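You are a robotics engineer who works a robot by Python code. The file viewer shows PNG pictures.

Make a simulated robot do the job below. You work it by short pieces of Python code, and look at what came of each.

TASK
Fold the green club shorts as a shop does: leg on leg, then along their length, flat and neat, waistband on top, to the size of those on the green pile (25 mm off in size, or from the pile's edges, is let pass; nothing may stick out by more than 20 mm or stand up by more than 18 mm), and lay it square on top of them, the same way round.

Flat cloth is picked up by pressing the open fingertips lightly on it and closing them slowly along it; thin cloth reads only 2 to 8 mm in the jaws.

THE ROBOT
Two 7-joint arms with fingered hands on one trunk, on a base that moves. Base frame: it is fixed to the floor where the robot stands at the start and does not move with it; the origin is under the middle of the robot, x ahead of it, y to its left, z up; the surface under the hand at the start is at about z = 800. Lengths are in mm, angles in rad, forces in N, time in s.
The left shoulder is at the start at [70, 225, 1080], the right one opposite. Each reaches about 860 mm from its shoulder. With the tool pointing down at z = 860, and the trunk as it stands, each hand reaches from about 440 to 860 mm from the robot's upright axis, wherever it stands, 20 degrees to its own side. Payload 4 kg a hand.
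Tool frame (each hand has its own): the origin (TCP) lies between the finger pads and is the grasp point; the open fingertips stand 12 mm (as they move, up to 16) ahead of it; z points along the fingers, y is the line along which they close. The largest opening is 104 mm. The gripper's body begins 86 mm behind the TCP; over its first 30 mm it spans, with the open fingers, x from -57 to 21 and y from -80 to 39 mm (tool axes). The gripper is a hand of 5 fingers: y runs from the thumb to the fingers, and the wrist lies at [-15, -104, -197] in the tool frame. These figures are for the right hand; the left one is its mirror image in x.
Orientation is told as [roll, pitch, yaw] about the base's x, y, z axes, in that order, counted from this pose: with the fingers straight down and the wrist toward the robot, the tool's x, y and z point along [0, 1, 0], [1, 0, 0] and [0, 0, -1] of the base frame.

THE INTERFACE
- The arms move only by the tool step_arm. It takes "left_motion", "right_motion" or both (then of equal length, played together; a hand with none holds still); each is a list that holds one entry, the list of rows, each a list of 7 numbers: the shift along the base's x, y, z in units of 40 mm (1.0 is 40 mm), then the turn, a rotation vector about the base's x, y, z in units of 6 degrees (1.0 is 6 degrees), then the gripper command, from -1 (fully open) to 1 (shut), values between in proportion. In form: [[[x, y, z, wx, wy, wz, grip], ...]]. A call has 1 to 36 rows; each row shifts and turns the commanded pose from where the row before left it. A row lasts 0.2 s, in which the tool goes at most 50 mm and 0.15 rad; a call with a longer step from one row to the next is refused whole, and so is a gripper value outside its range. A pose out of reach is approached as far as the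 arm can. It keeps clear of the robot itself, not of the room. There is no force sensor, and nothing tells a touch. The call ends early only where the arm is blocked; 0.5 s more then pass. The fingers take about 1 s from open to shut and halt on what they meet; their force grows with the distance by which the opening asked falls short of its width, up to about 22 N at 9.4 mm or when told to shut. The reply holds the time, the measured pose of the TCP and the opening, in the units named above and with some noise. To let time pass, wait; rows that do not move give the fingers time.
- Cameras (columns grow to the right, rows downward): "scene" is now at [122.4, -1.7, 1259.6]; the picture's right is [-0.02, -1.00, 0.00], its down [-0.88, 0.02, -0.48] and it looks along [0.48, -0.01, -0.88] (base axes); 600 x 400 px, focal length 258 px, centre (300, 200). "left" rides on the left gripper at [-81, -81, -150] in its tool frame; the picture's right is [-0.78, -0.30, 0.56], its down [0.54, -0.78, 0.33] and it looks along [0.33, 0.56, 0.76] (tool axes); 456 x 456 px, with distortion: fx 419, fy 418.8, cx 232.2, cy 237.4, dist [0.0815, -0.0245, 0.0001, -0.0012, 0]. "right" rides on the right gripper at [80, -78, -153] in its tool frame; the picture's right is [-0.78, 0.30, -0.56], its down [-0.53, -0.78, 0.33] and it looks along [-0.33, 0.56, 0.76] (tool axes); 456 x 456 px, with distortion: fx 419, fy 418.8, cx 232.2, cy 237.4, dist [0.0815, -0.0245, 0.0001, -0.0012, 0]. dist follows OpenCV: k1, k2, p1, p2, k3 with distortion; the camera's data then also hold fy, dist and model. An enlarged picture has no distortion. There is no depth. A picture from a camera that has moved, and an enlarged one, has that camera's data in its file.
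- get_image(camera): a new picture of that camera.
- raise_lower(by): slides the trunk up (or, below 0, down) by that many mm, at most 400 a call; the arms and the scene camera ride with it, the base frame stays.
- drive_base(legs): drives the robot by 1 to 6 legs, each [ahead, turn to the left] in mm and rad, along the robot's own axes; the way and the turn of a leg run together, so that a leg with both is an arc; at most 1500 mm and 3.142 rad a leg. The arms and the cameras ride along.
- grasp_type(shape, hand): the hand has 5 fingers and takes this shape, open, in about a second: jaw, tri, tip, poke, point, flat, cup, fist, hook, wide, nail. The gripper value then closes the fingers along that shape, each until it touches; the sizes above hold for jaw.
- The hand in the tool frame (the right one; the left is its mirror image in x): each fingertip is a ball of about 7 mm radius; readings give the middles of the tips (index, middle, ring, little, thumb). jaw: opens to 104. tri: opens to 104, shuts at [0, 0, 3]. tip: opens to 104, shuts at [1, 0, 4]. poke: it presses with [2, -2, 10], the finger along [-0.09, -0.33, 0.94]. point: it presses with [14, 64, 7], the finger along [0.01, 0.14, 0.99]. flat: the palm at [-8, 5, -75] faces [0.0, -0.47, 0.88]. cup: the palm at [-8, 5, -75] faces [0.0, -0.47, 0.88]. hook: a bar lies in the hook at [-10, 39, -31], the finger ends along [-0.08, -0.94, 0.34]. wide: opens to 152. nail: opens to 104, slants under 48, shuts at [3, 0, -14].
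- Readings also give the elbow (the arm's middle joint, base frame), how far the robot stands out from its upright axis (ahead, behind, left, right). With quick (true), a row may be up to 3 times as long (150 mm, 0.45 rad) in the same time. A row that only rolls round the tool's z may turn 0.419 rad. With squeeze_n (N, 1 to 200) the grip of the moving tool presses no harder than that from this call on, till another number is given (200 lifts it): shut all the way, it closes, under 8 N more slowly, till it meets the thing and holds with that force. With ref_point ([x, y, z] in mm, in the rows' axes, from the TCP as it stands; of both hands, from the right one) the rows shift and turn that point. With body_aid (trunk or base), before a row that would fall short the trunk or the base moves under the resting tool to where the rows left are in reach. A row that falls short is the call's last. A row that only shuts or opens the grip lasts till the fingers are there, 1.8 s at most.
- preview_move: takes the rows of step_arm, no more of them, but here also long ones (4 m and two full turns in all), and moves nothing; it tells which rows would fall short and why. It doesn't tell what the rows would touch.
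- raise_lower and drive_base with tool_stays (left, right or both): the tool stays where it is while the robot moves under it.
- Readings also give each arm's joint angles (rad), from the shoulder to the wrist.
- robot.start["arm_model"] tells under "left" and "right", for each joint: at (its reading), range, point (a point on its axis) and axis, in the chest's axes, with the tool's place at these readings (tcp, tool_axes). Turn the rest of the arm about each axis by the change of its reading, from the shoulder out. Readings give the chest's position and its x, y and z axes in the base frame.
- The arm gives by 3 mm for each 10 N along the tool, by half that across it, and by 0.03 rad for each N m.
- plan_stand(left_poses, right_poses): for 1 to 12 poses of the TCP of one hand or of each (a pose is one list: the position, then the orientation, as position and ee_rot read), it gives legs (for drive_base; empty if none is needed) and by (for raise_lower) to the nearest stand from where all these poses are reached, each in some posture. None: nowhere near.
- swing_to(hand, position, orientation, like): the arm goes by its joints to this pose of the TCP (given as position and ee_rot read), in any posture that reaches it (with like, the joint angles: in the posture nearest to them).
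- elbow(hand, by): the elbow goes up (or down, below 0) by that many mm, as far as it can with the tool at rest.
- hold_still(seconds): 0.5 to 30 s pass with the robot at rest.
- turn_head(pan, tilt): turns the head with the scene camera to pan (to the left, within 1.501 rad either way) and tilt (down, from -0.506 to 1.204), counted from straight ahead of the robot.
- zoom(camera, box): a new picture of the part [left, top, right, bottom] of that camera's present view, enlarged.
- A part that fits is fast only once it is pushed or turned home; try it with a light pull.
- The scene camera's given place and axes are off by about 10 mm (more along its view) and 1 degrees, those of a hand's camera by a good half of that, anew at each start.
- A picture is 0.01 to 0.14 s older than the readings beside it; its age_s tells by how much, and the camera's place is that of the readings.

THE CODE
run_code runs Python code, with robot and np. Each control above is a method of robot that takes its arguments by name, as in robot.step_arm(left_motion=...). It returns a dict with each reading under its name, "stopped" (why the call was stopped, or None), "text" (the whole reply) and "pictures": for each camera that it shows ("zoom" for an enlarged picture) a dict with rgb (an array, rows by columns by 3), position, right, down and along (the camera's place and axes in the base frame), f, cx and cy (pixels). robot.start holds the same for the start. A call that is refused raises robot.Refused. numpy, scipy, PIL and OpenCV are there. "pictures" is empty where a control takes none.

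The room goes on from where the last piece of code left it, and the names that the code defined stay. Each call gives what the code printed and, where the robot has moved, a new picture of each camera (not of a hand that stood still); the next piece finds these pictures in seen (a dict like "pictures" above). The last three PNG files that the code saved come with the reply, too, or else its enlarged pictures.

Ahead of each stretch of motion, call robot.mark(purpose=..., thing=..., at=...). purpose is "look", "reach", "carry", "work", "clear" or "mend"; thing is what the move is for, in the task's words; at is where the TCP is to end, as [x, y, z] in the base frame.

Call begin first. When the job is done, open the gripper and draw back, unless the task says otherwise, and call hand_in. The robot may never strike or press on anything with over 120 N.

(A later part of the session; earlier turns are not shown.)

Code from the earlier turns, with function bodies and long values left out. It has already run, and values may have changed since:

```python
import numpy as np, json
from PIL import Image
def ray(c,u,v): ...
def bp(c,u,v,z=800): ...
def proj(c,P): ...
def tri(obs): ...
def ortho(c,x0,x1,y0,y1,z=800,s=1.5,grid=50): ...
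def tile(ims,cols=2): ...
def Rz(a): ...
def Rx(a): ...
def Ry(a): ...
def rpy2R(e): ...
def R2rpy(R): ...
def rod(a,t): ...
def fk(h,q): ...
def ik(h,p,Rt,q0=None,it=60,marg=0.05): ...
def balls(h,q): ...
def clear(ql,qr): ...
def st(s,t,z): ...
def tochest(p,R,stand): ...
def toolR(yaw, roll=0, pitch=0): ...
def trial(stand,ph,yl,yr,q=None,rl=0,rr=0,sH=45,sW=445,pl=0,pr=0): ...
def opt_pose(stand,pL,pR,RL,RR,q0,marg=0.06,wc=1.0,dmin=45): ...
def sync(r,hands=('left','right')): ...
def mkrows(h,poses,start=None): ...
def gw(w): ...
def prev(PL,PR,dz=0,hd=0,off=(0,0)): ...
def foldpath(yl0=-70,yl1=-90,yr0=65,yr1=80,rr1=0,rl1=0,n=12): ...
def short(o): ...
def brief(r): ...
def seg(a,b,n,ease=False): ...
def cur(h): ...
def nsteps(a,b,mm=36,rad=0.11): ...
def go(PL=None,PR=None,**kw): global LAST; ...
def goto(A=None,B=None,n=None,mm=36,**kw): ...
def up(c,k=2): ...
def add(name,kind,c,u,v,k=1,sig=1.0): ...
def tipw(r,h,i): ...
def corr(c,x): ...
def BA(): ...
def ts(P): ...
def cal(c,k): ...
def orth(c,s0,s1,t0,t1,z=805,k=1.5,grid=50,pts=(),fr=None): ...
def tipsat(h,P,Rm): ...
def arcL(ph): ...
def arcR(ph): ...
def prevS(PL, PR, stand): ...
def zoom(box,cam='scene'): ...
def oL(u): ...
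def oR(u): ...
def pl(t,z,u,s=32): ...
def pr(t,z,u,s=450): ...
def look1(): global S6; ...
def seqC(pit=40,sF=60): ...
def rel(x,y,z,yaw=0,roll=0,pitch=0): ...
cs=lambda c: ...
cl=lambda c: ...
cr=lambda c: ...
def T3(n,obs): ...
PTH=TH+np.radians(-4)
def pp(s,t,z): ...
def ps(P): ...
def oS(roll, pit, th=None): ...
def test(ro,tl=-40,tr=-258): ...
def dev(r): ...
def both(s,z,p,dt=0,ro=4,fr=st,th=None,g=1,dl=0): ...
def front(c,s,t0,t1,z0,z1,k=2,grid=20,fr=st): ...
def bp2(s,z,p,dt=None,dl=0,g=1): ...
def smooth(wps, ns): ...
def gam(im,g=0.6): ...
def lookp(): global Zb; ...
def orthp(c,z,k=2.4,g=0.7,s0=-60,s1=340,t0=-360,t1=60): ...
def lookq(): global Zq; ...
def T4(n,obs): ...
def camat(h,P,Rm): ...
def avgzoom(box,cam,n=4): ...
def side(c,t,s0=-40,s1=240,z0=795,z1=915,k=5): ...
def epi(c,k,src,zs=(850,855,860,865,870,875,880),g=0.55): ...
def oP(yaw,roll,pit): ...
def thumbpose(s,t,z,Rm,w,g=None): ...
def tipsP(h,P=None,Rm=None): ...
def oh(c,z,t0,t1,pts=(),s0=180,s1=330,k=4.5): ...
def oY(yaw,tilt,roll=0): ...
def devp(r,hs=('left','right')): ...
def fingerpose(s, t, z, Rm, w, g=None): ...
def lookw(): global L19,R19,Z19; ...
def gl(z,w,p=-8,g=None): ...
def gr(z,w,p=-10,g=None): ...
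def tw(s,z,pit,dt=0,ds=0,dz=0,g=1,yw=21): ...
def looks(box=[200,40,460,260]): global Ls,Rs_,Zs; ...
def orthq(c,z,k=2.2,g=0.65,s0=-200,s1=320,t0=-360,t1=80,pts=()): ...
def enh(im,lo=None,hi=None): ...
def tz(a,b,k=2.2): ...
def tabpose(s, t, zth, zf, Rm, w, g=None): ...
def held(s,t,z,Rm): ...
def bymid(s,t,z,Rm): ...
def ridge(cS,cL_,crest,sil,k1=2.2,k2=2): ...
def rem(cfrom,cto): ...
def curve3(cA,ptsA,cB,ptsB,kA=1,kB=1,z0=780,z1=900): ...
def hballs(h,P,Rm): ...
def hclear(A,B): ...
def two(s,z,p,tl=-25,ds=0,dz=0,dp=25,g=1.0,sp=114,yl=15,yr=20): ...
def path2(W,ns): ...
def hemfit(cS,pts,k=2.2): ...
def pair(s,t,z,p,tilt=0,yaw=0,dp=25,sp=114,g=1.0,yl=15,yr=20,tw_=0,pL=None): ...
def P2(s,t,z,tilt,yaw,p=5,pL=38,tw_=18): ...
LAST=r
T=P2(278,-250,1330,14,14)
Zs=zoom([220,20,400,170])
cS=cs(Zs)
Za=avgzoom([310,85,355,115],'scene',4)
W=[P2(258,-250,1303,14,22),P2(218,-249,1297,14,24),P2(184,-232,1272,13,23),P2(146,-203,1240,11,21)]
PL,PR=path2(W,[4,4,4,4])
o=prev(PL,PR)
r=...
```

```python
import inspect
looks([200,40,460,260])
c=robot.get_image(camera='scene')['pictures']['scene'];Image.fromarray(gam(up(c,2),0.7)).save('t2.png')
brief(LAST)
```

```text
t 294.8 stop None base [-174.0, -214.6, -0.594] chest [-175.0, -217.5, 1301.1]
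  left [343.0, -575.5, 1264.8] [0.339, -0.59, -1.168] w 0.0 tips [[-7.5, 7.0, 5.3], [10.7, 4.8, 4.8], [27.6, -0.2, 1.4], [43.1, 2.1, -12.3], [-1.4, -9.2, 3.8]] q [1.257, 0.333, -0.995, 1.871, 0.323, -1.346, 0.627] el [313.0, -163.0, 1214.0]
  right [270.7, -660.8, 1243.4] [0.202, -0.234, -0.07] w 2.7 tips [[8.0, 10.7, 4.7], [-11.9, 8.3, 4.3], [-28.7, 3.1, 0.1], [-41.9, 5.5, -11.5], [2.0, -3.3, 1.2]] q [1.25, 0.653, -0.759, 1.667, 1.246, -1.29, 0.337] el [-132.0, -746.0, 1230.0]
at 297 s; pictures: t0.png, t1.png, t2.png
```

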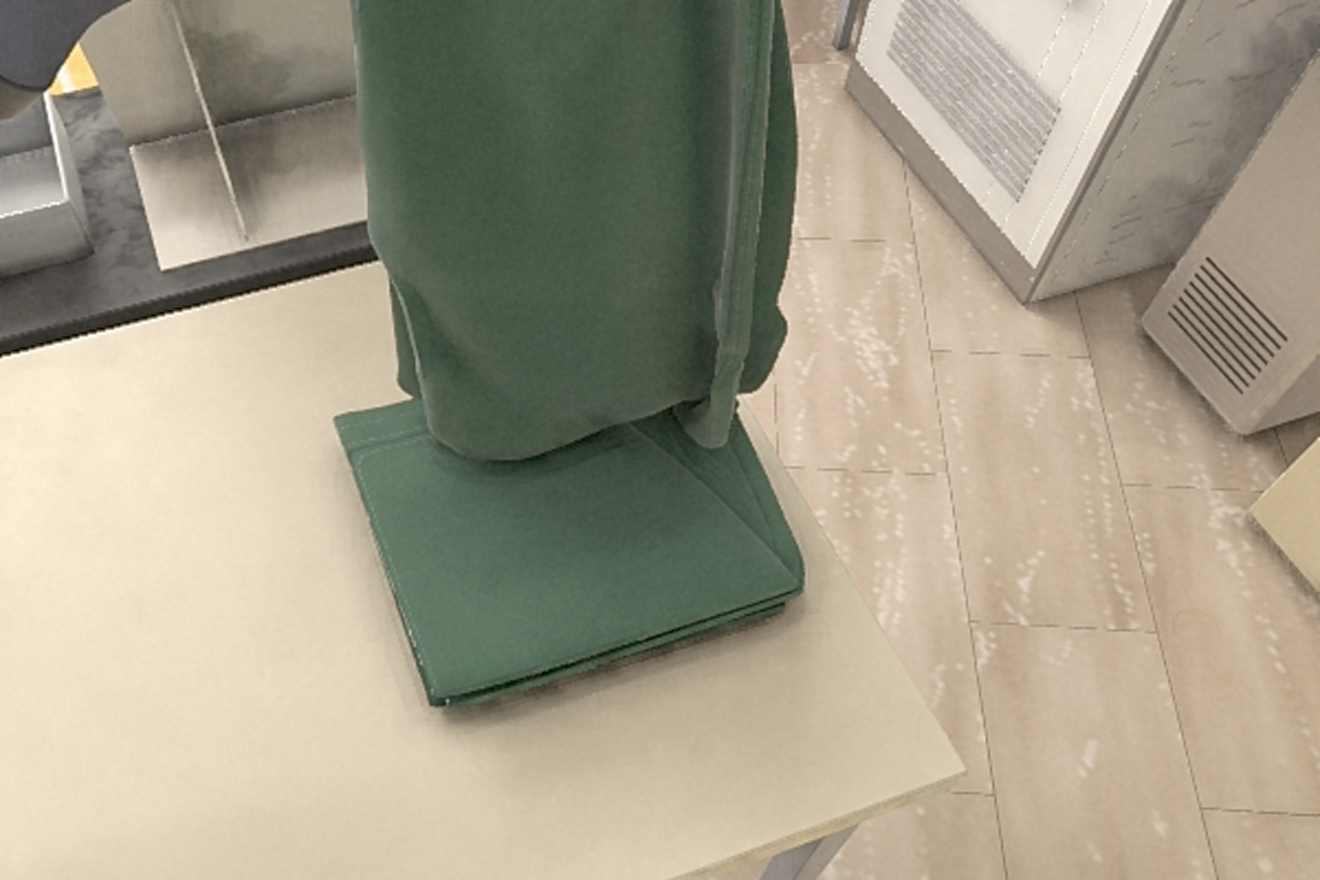

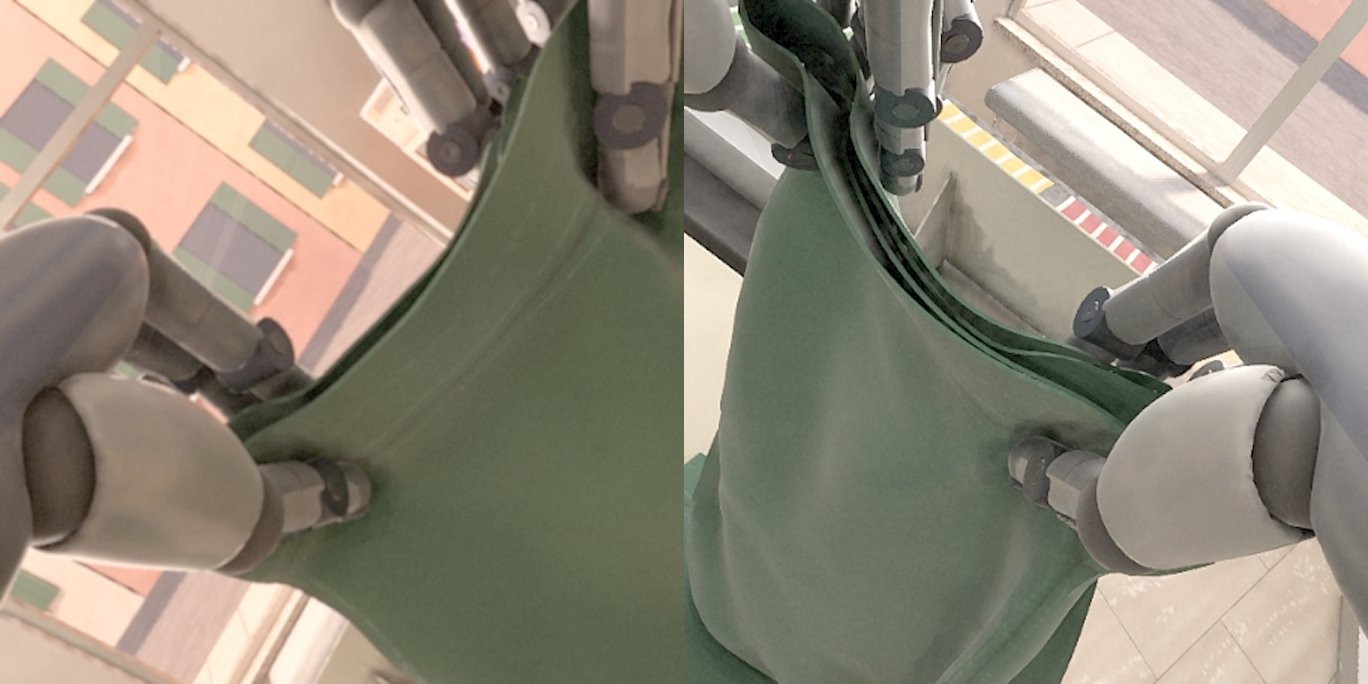

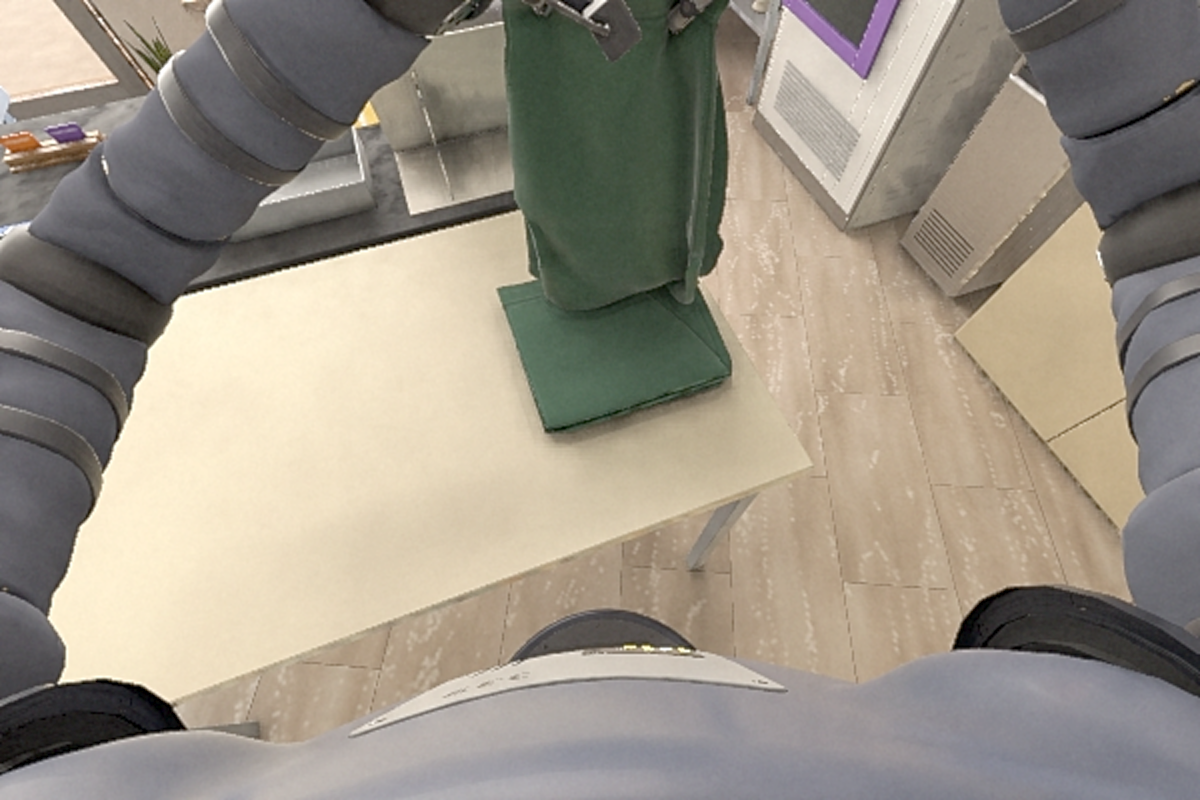

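```python
Z=avgzoom([310,90,400,150],'scene',6)
Image.fromarray(gam(up(Z,2.2),0.55)).save('t0.png')
Z2=avgzoom([250,90,370,170],'scene',6)
Image.fromarray(gam(up(Z2,2.2),0.55)).save('t1.png')
print(ps(np.array(Z['position'])))
```

```text
[-311.26014403   29.61917938 1481.        ]
at 297 s; pictures: t0.png, t1.png
```

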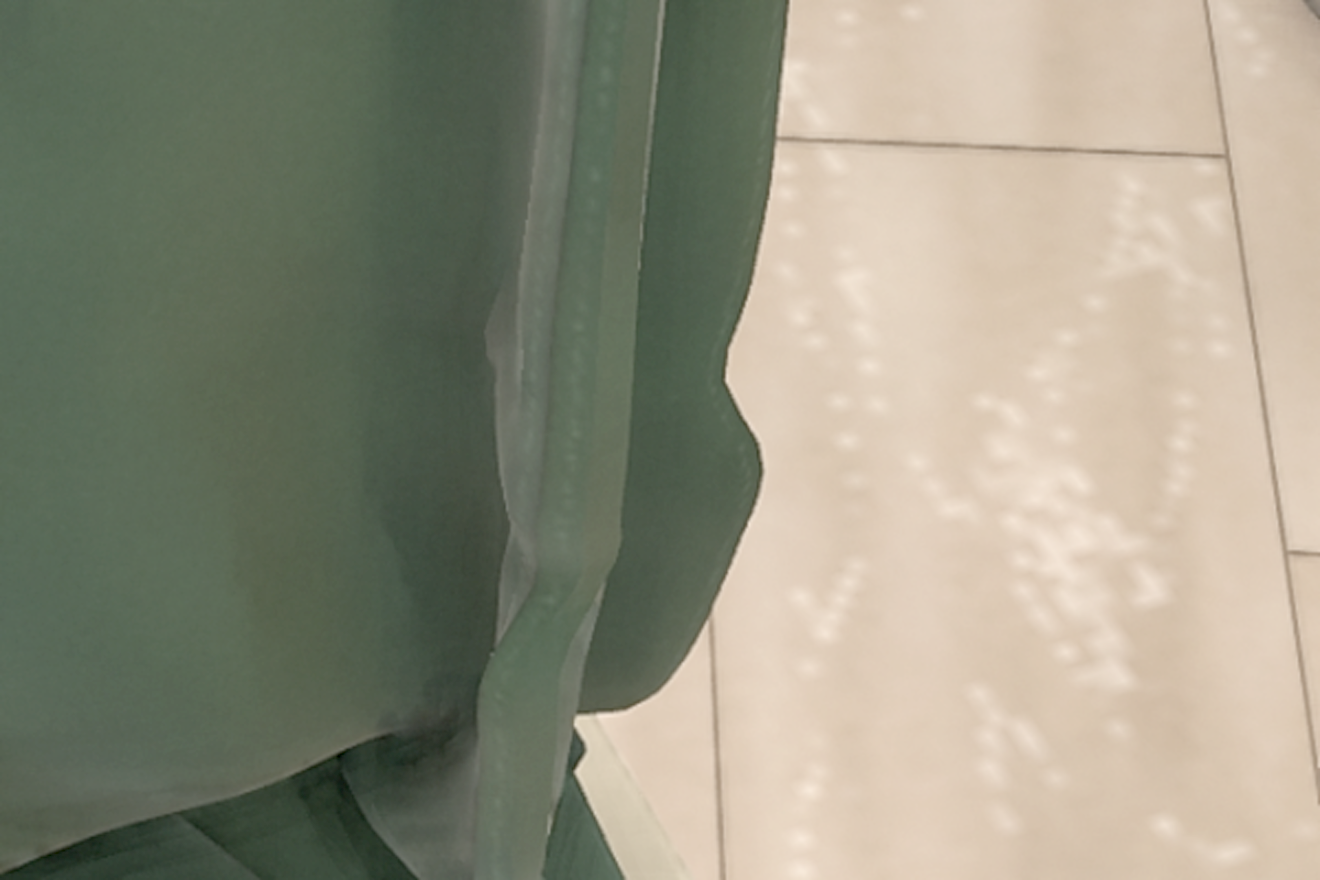

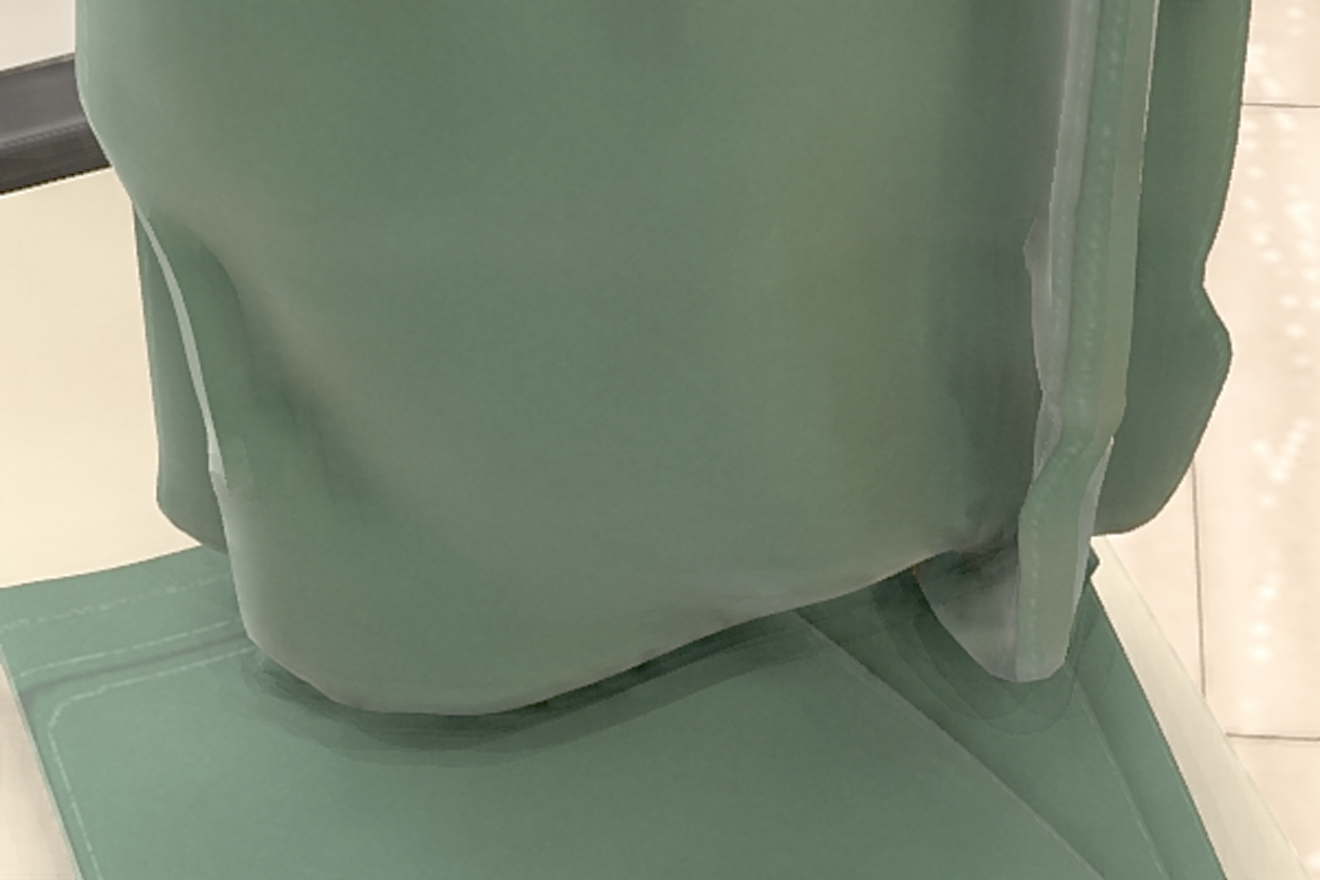

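```python
W=[P2(80,-178,1225,9,17)]
PL,PR=path2(W,[7])
print(hclear(PL[-1],PR[-1]))
o=prev(PL,PR);print(short(o))
if 'every row' in o['text']:
    robot.mark(purpose='carry',thing='green club shorts',at=[float(x) for x in PR[-1][0]])
    r=go(PL,PR);brief(r)
    looks([220,60,420,220])
```

```text
(63, 8, 8)
every row is in reach
t 298.6 stop None base [-174.0, -214.6, -0.594] chest [-175.7, -217.1, 1302.2]
  left [282.5, -523.4, 1246.8] [0.304, -0.602, -1.079] w 0.0 tips [[-7.5, 7.0, 5.3], [10.7, 4.8, 4.8], [27.6, -0.2, 1.4], [43.1, 2.1, -12.3], [-1.4, -9.2, 3.8]] q [1.187, 0.356, -1.028, 2.159, 0.213, -1.606, 0.773] el [309.0, -153.0, 1194.0]
  right [216.5, -614.7, 1229.3] [0.18, -0.216, 0.004] w 2.7 tips [[8.0, 10.7, 4.7], [-11.9, 8.3, 4.3], [-28.7, 3.1, 0.1], [-41.9, 5.5, -11.5], [2.0, -3.3, 1.2]] q [1.171, 0.749, -0.737, 1.929, 1.272, -1.321, 0.431] el [-167.0, -753.0, 1218.0]
at 299 s; pictures: scene, right, left, t0.png, t1.png
```

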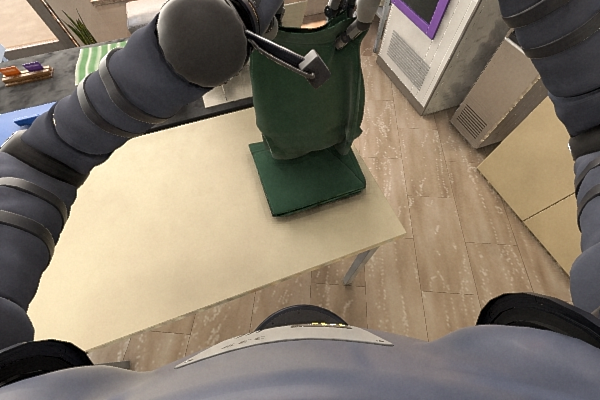

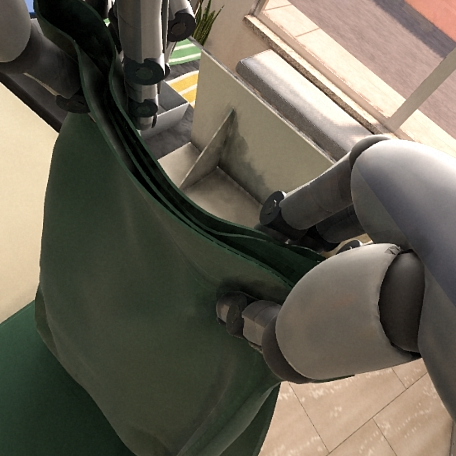

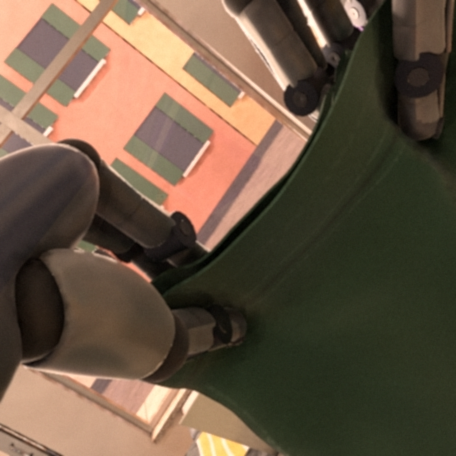

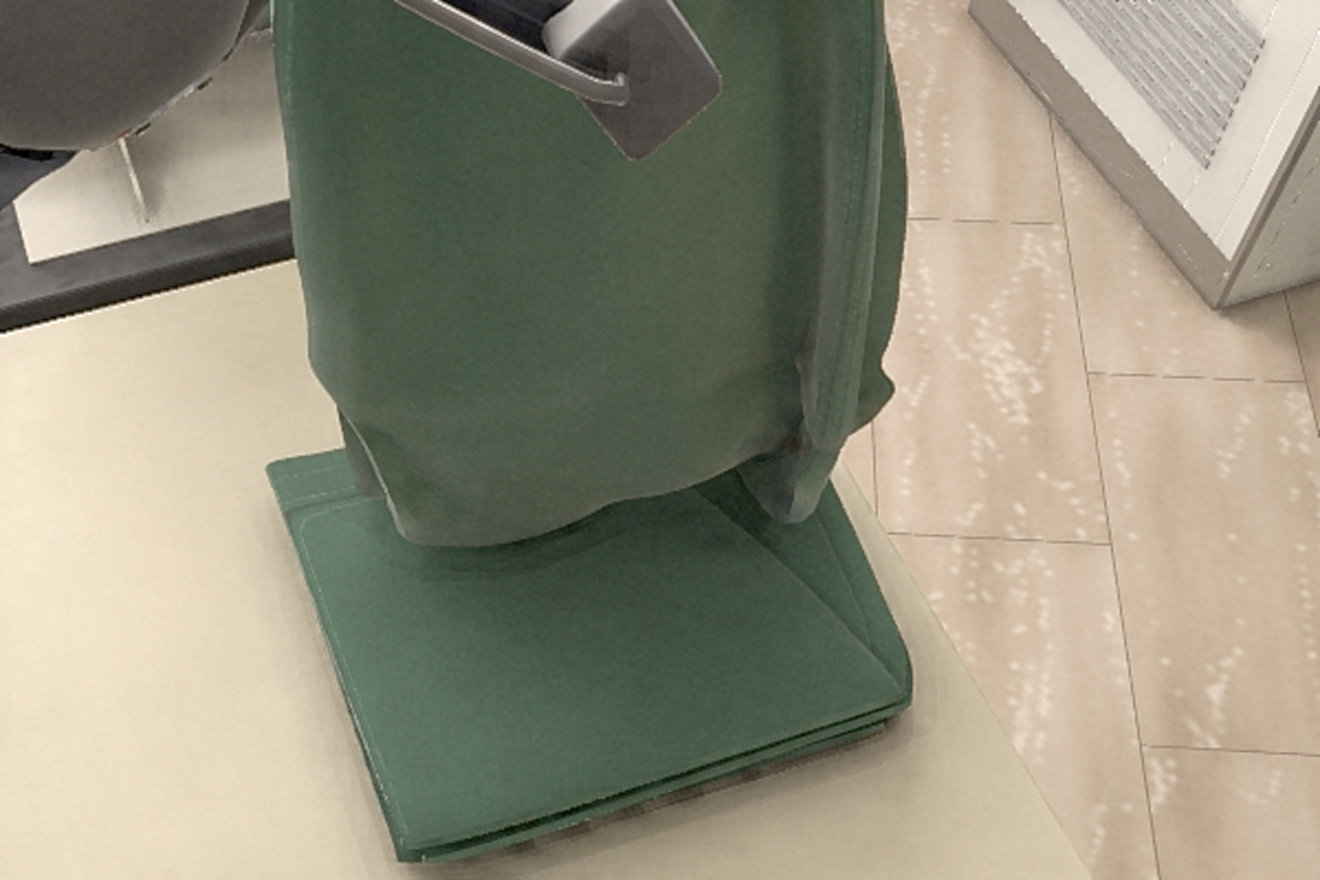

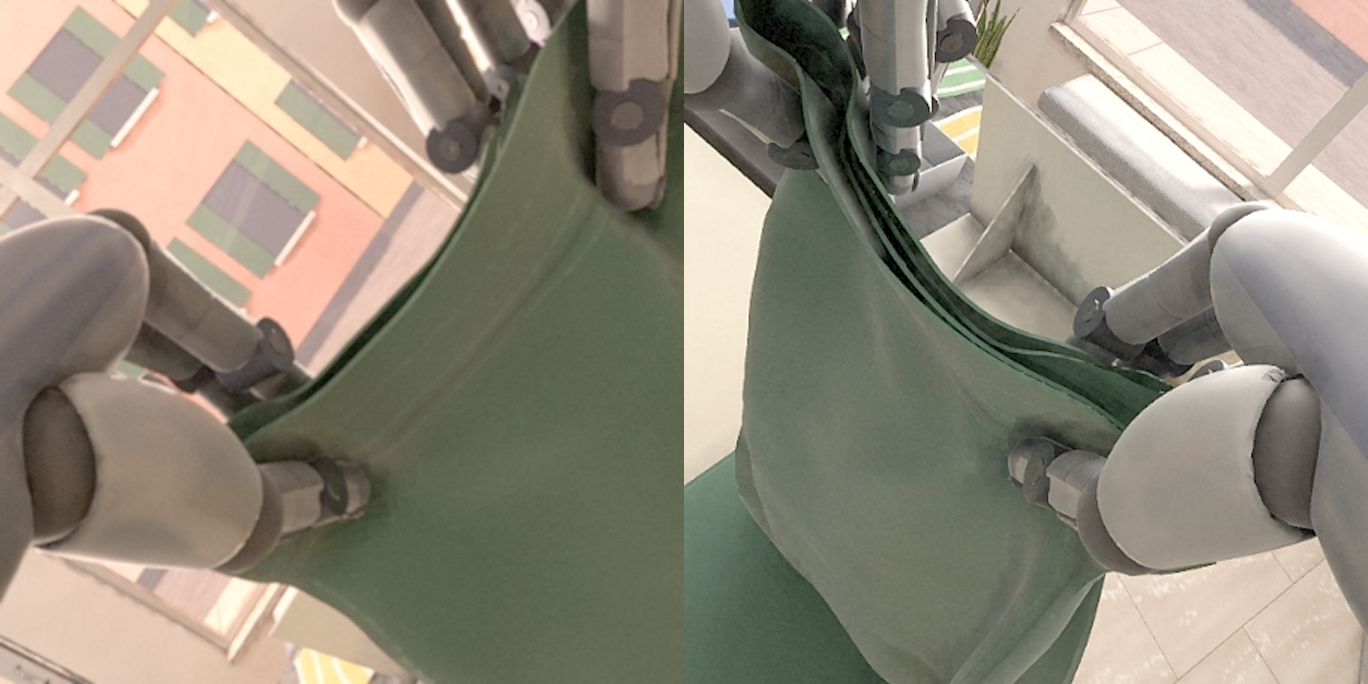

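```python
Z=avgzoom([305,110,385,170],'scene',8)
Image.fromarray(gam(up(Z,2.2),0.5)).save('t0.png')
Z2=avgzoom([250,95,370,175],'scene',8)
Image.fromarray(gam(up(Z2,2.2),0.5)).save('t1.png')
Z3=avgzoom([0,250,280,456],'right',6)
Image.fromarray(gam(up(Z3,2),0.5)).save('t2.png')
print(Z['rgb'].shape)
```

```text
(400, 600, 3)
at 299 s; pictures: t0.png, t1.png, t2.png
```

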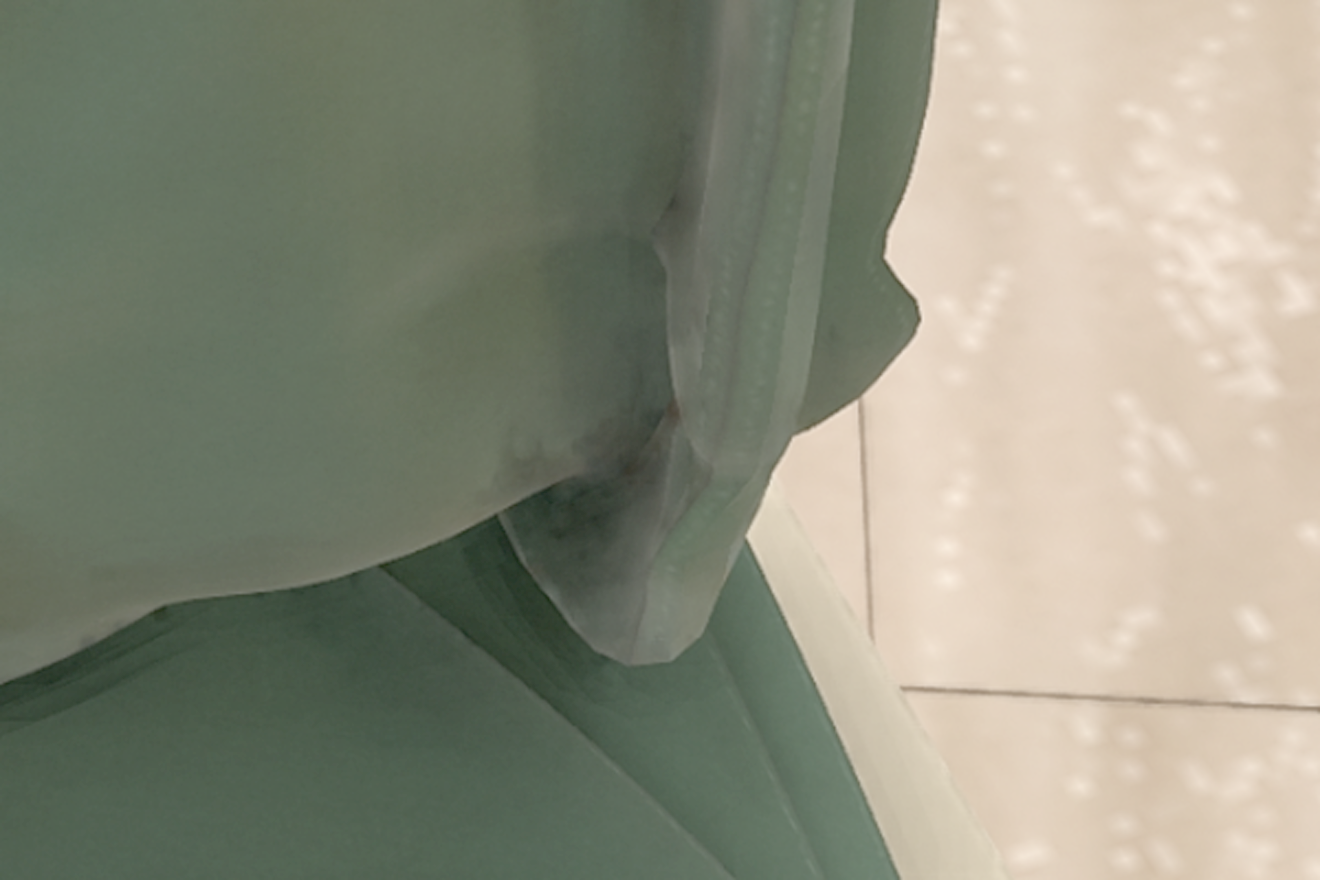

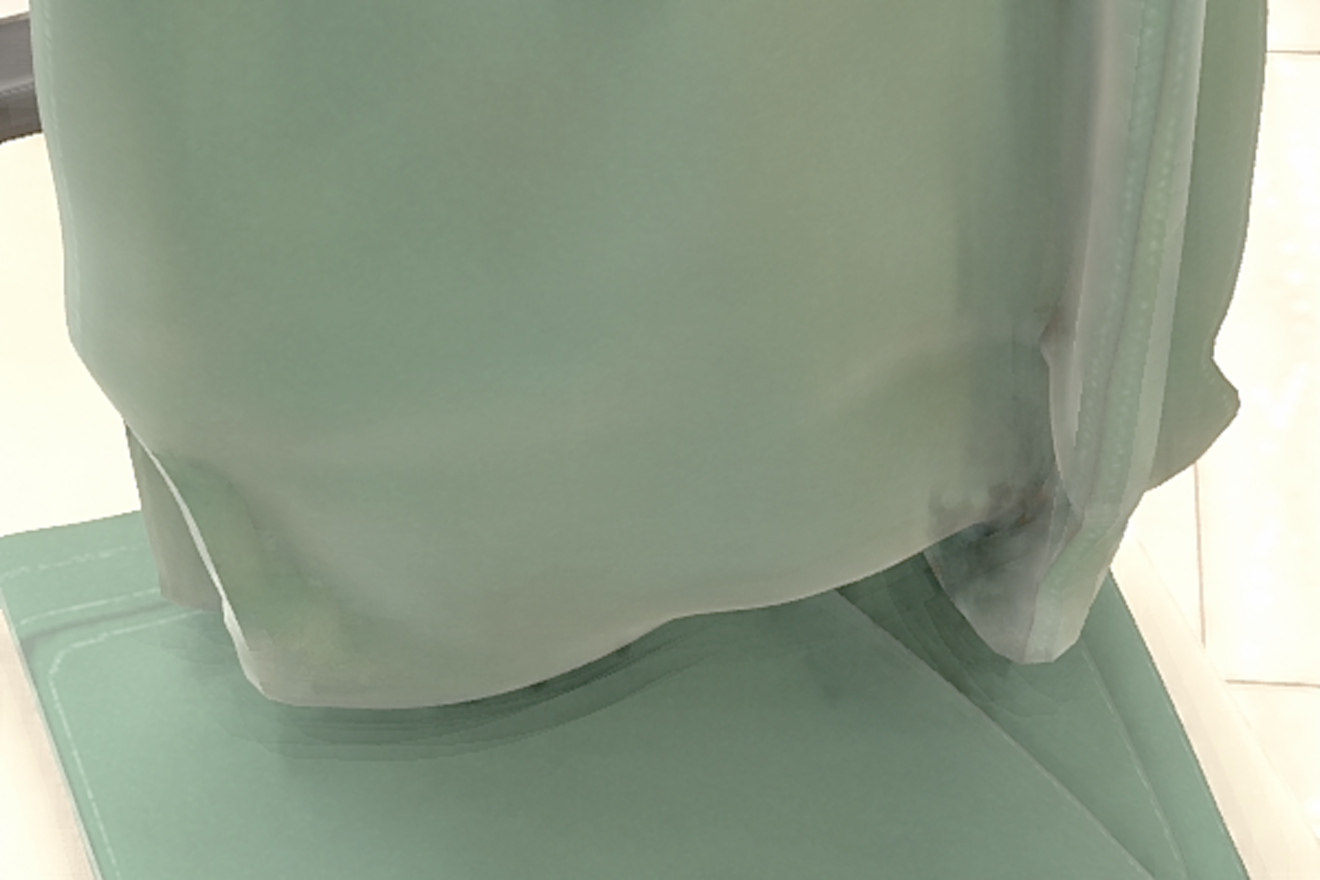

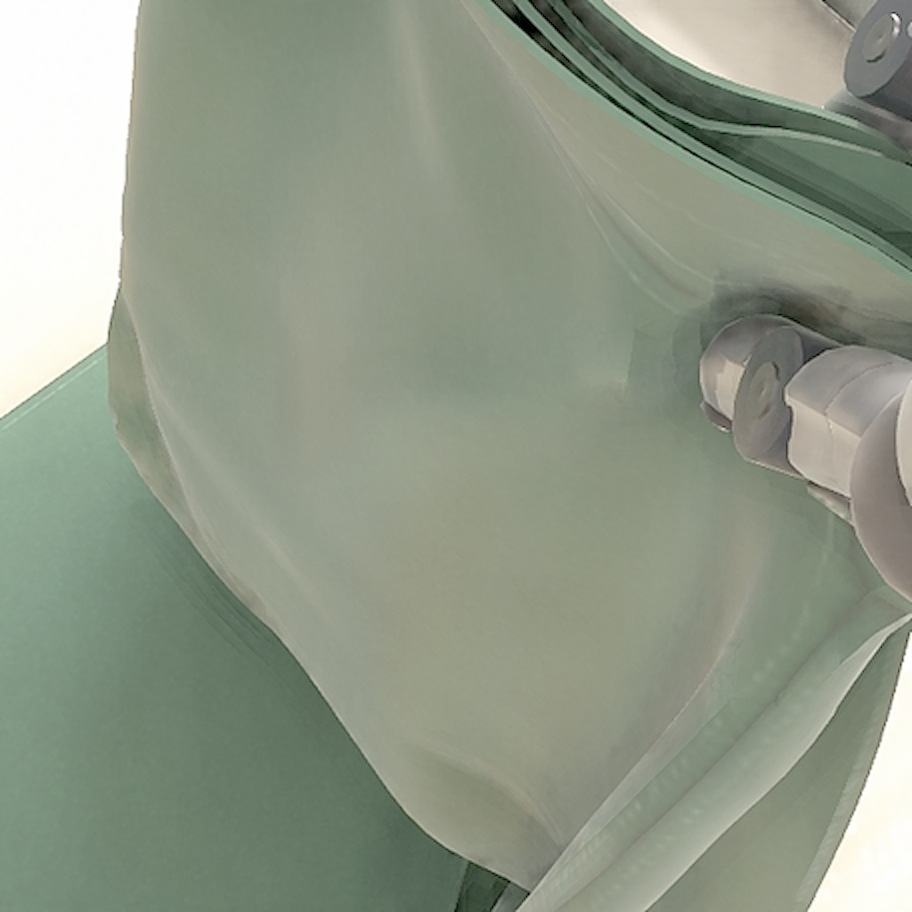

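```python
def laypose(sh,x,dl,psi,a,p=3,pL=36,tw_=18):
    # flat tail with hem at sh, lift-off x from hem (at t=-170), lateral offset dl, bend line yaw psi, catenary a
    ps_=np.radians(psi);e=np.array([np.sin(ps_),np.cos(ps_)]);n=np.array([-np.cos(ps_),np.sin(ps_)])
    Q=np.array([sh-x,-170+dl]);out=[]
    for v in(-25,-139):
        Pf=np.array([sh-434,v+dl]);l=(Pf-Q)@n;w=(Pf-Q)@e
        X=a*np.arcsinh(l/a);H=np.hypot(l,a)-a
        out.append(np.r_[Q+w*e+X*n,851+H])
    d=out[0]-out[1];tilt=np.degrees(np.arcsin(d[2]/np.linalg.norm(d)));yaw=np.degrees(np.arctan2(d[0],d[1]))
    return (*np.round(out[1]),round(tilt,1),round(yaw,1))
for a in[(245,10,-20,14,12),(238,30,-15,14,30),(228,55,-10,12,55),(215,85,-4,7,85),(203,115,0,0,115)]:
    print(a,laypose(*a))
print(np.degrees(PTH))
W=[P2(150,-225,1315,14,16,p=3),P2(232,-315,1325,14,14,p=3),P2(232,-315,1272,14,14,p=3),P2(225,-265,1272,14,14,p=3)]
PL,PR=path2(W,[6,6,3,4])
print(hclear(PL[-1],PR[-1]))
o=prev(PL,PR);print(short(o))
```

```text
(245, 10, -20, 14, 12) (np.float64(168.0), np.float64(-248.0), np.float64(1258.0), np.float64(14.0), np.float64(13.6))
(238, 30, -15, 14, 30) (np.float64(96.0), np.float64(-227.0), np.float64(1222.0), np.float64(14.0), np.float64(13.0))
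(228, 55, -10, 12, 55) (np.float64(22.0), np.float64(-197.0), np.float64(1177.0), np.float64(11.9), np.float64(10.3))
(215, 85, -4, 7, 85) (np.float64(-51.0), np.float64(-164.0), np.float64(1126.0), np.float64(6.8), np.float64(5.4))
(203, 115, 0, 0, 115) (np.float64(-113.0), np.float64(-139.0), np.float64(1075.0), np.float64(0.0), np.float64(0.0))
-19.5
(63, 8, 8)
every row is in reach
at 299 s; pictures: scene
```

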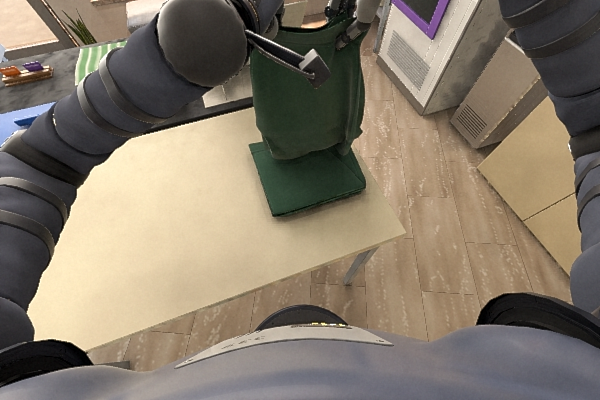

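```python
W=[P2(150,-228,1312,14,16,p=3),P2(232,-312,1318,14,14,p=3)]
PL,PR=path2(W,[6,8])
robot.mark(purpose='mend',thing='green club shorts',at=[float(x) for x in PR[-1][0]])
r=go(PL,PR);r=robot.hold_still(seconds=1.0);LAST=r;brief(r)
looks([250,30,450,190])
```

```text
t 303.8 stop None base [-174.0, -214.6, -0.594] chest [-175.1, -217.4, 1301.2]
  left [375.9, -699.4, 1348.8] [0.394, -0.562, -1.075] w 0.0 tips [[-7.5, 7.0, 5.3], [10.7, 4.8, 4.8], [27.6, -0.2, 1.4], [43.1, 2.1, -12.3], [-1.4, -9.2, 3.8]] q [1.614, -0.049, -1.107, 1.131, 0.384, -1.223, 0.599] el [261.0, -281.0, 1325.0]
  right [315.3, -792.2, 1321.9] [0.262, -0.232, 0.049] w 2.7 tips [[8.0, 10.7, 4.7], [-11.9, 8.3, 4.3], [-28.7, 3.1, 0.1], [-41.9, 5.5, -11.5], [2.0, -3.3, 1.2]] q [1.621, 0.401, -0.688, 0.653, 1.45, -1.438, -0.386] el [-53.0, -711.0, 1333.0]
at 304 s; pictures: scene, right, left, t0.png, t1.png
```

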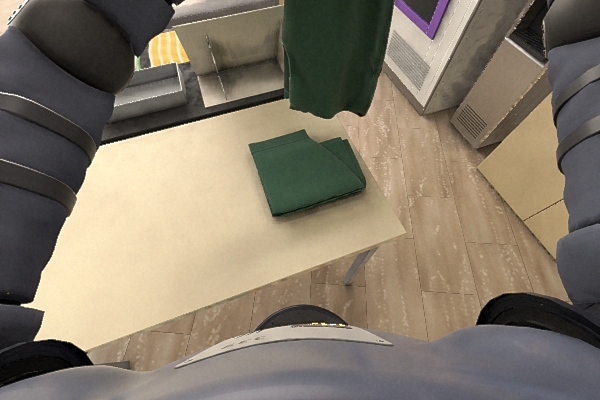

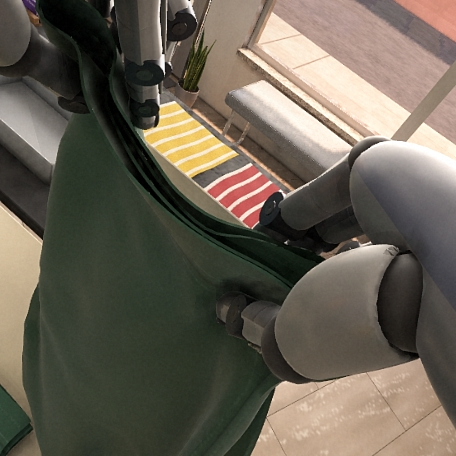

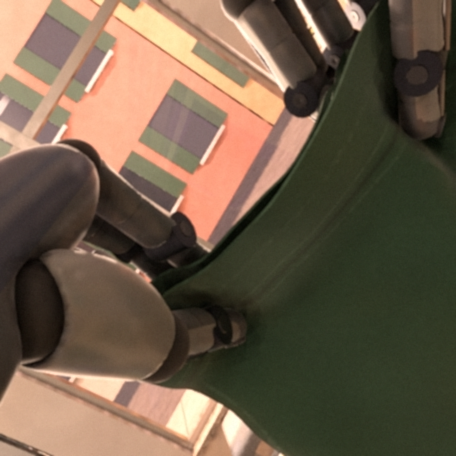

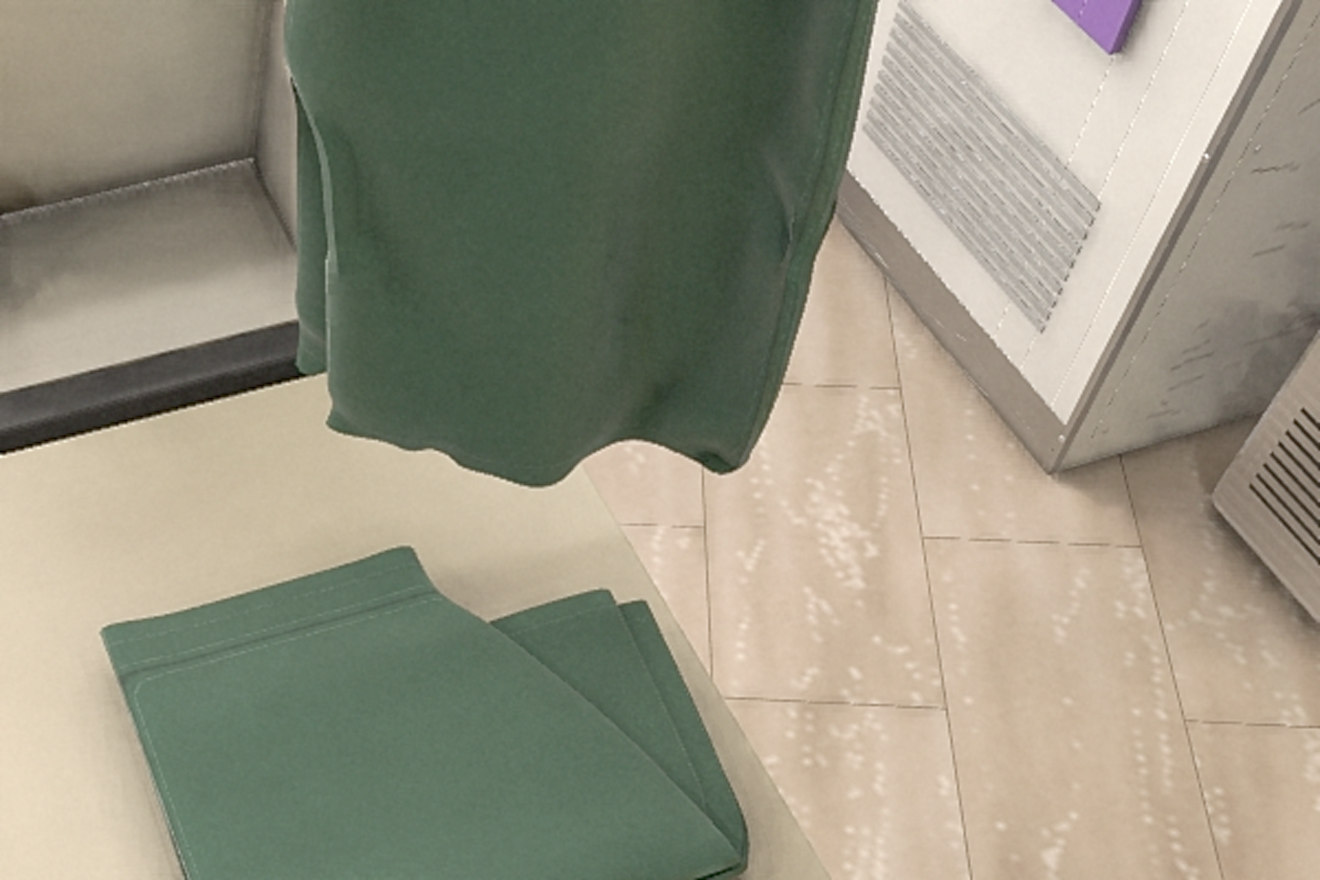

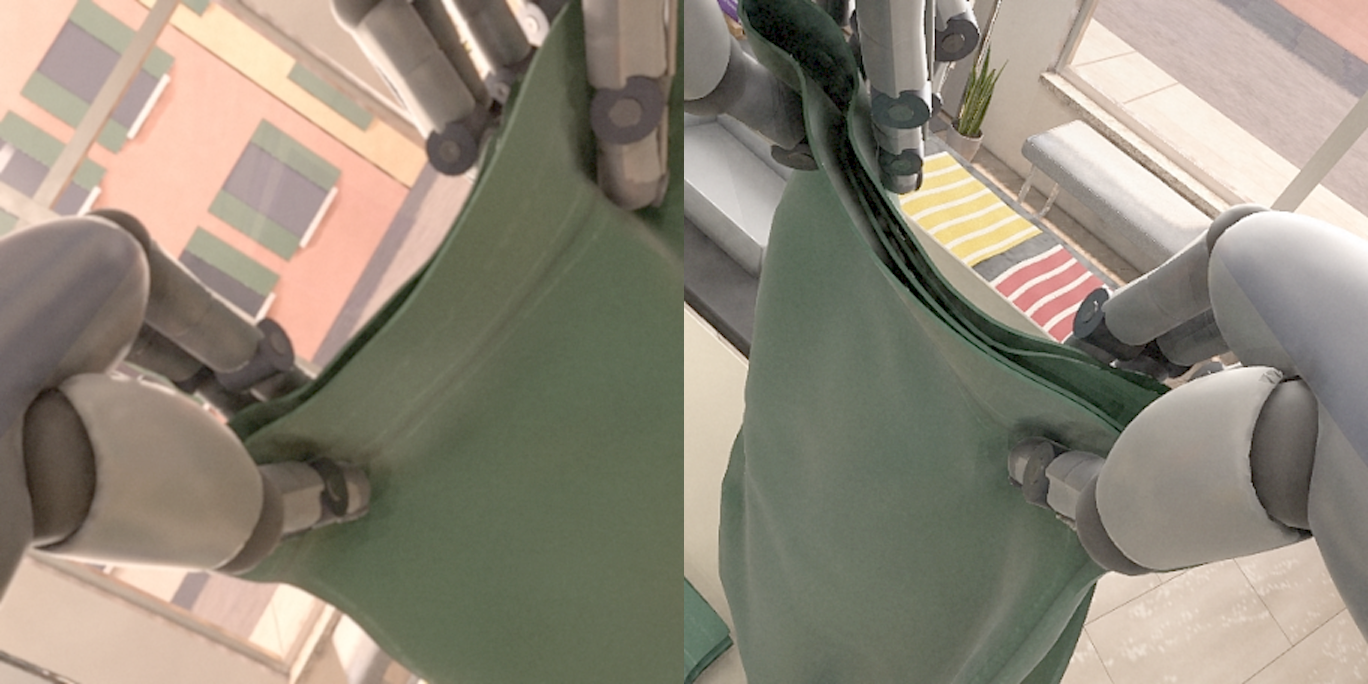

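```python
hemfit(Zs,[('Rcorner',(725,472),'r',455),('Rcorner',(725,472),'r',440),('arch',(635,440),'r',440),('belly',(540,487),'r',434),('mid',(430,450),'r',438),('Lout',(330,428),'l',434),('Lin',(303,372),'l',434)])
Z=avgzoom([335,80,395,120],'scene',8)
Image.fromarray(gam(up(Z,2.2),0.5)).save('t0.png')
Z2=avgzoom([280,55,390,128],'scene',8)
Image.fromarray(gam(up(Z2,2.2),0.5)).save('t1.png')
```

```text
Rcorner [ 227. -384.  873.]
Rcorner [ 215. -374.  887.]
arch [ 259. -338.  884.]
belly [ 238. -267.  890.]
mid [ 279. -215.  898.]
Lout [ 294. -160.  919.]
Lin [ 336. -158.  925.]
at 308 s; pictures: t0.png, t1.png
```

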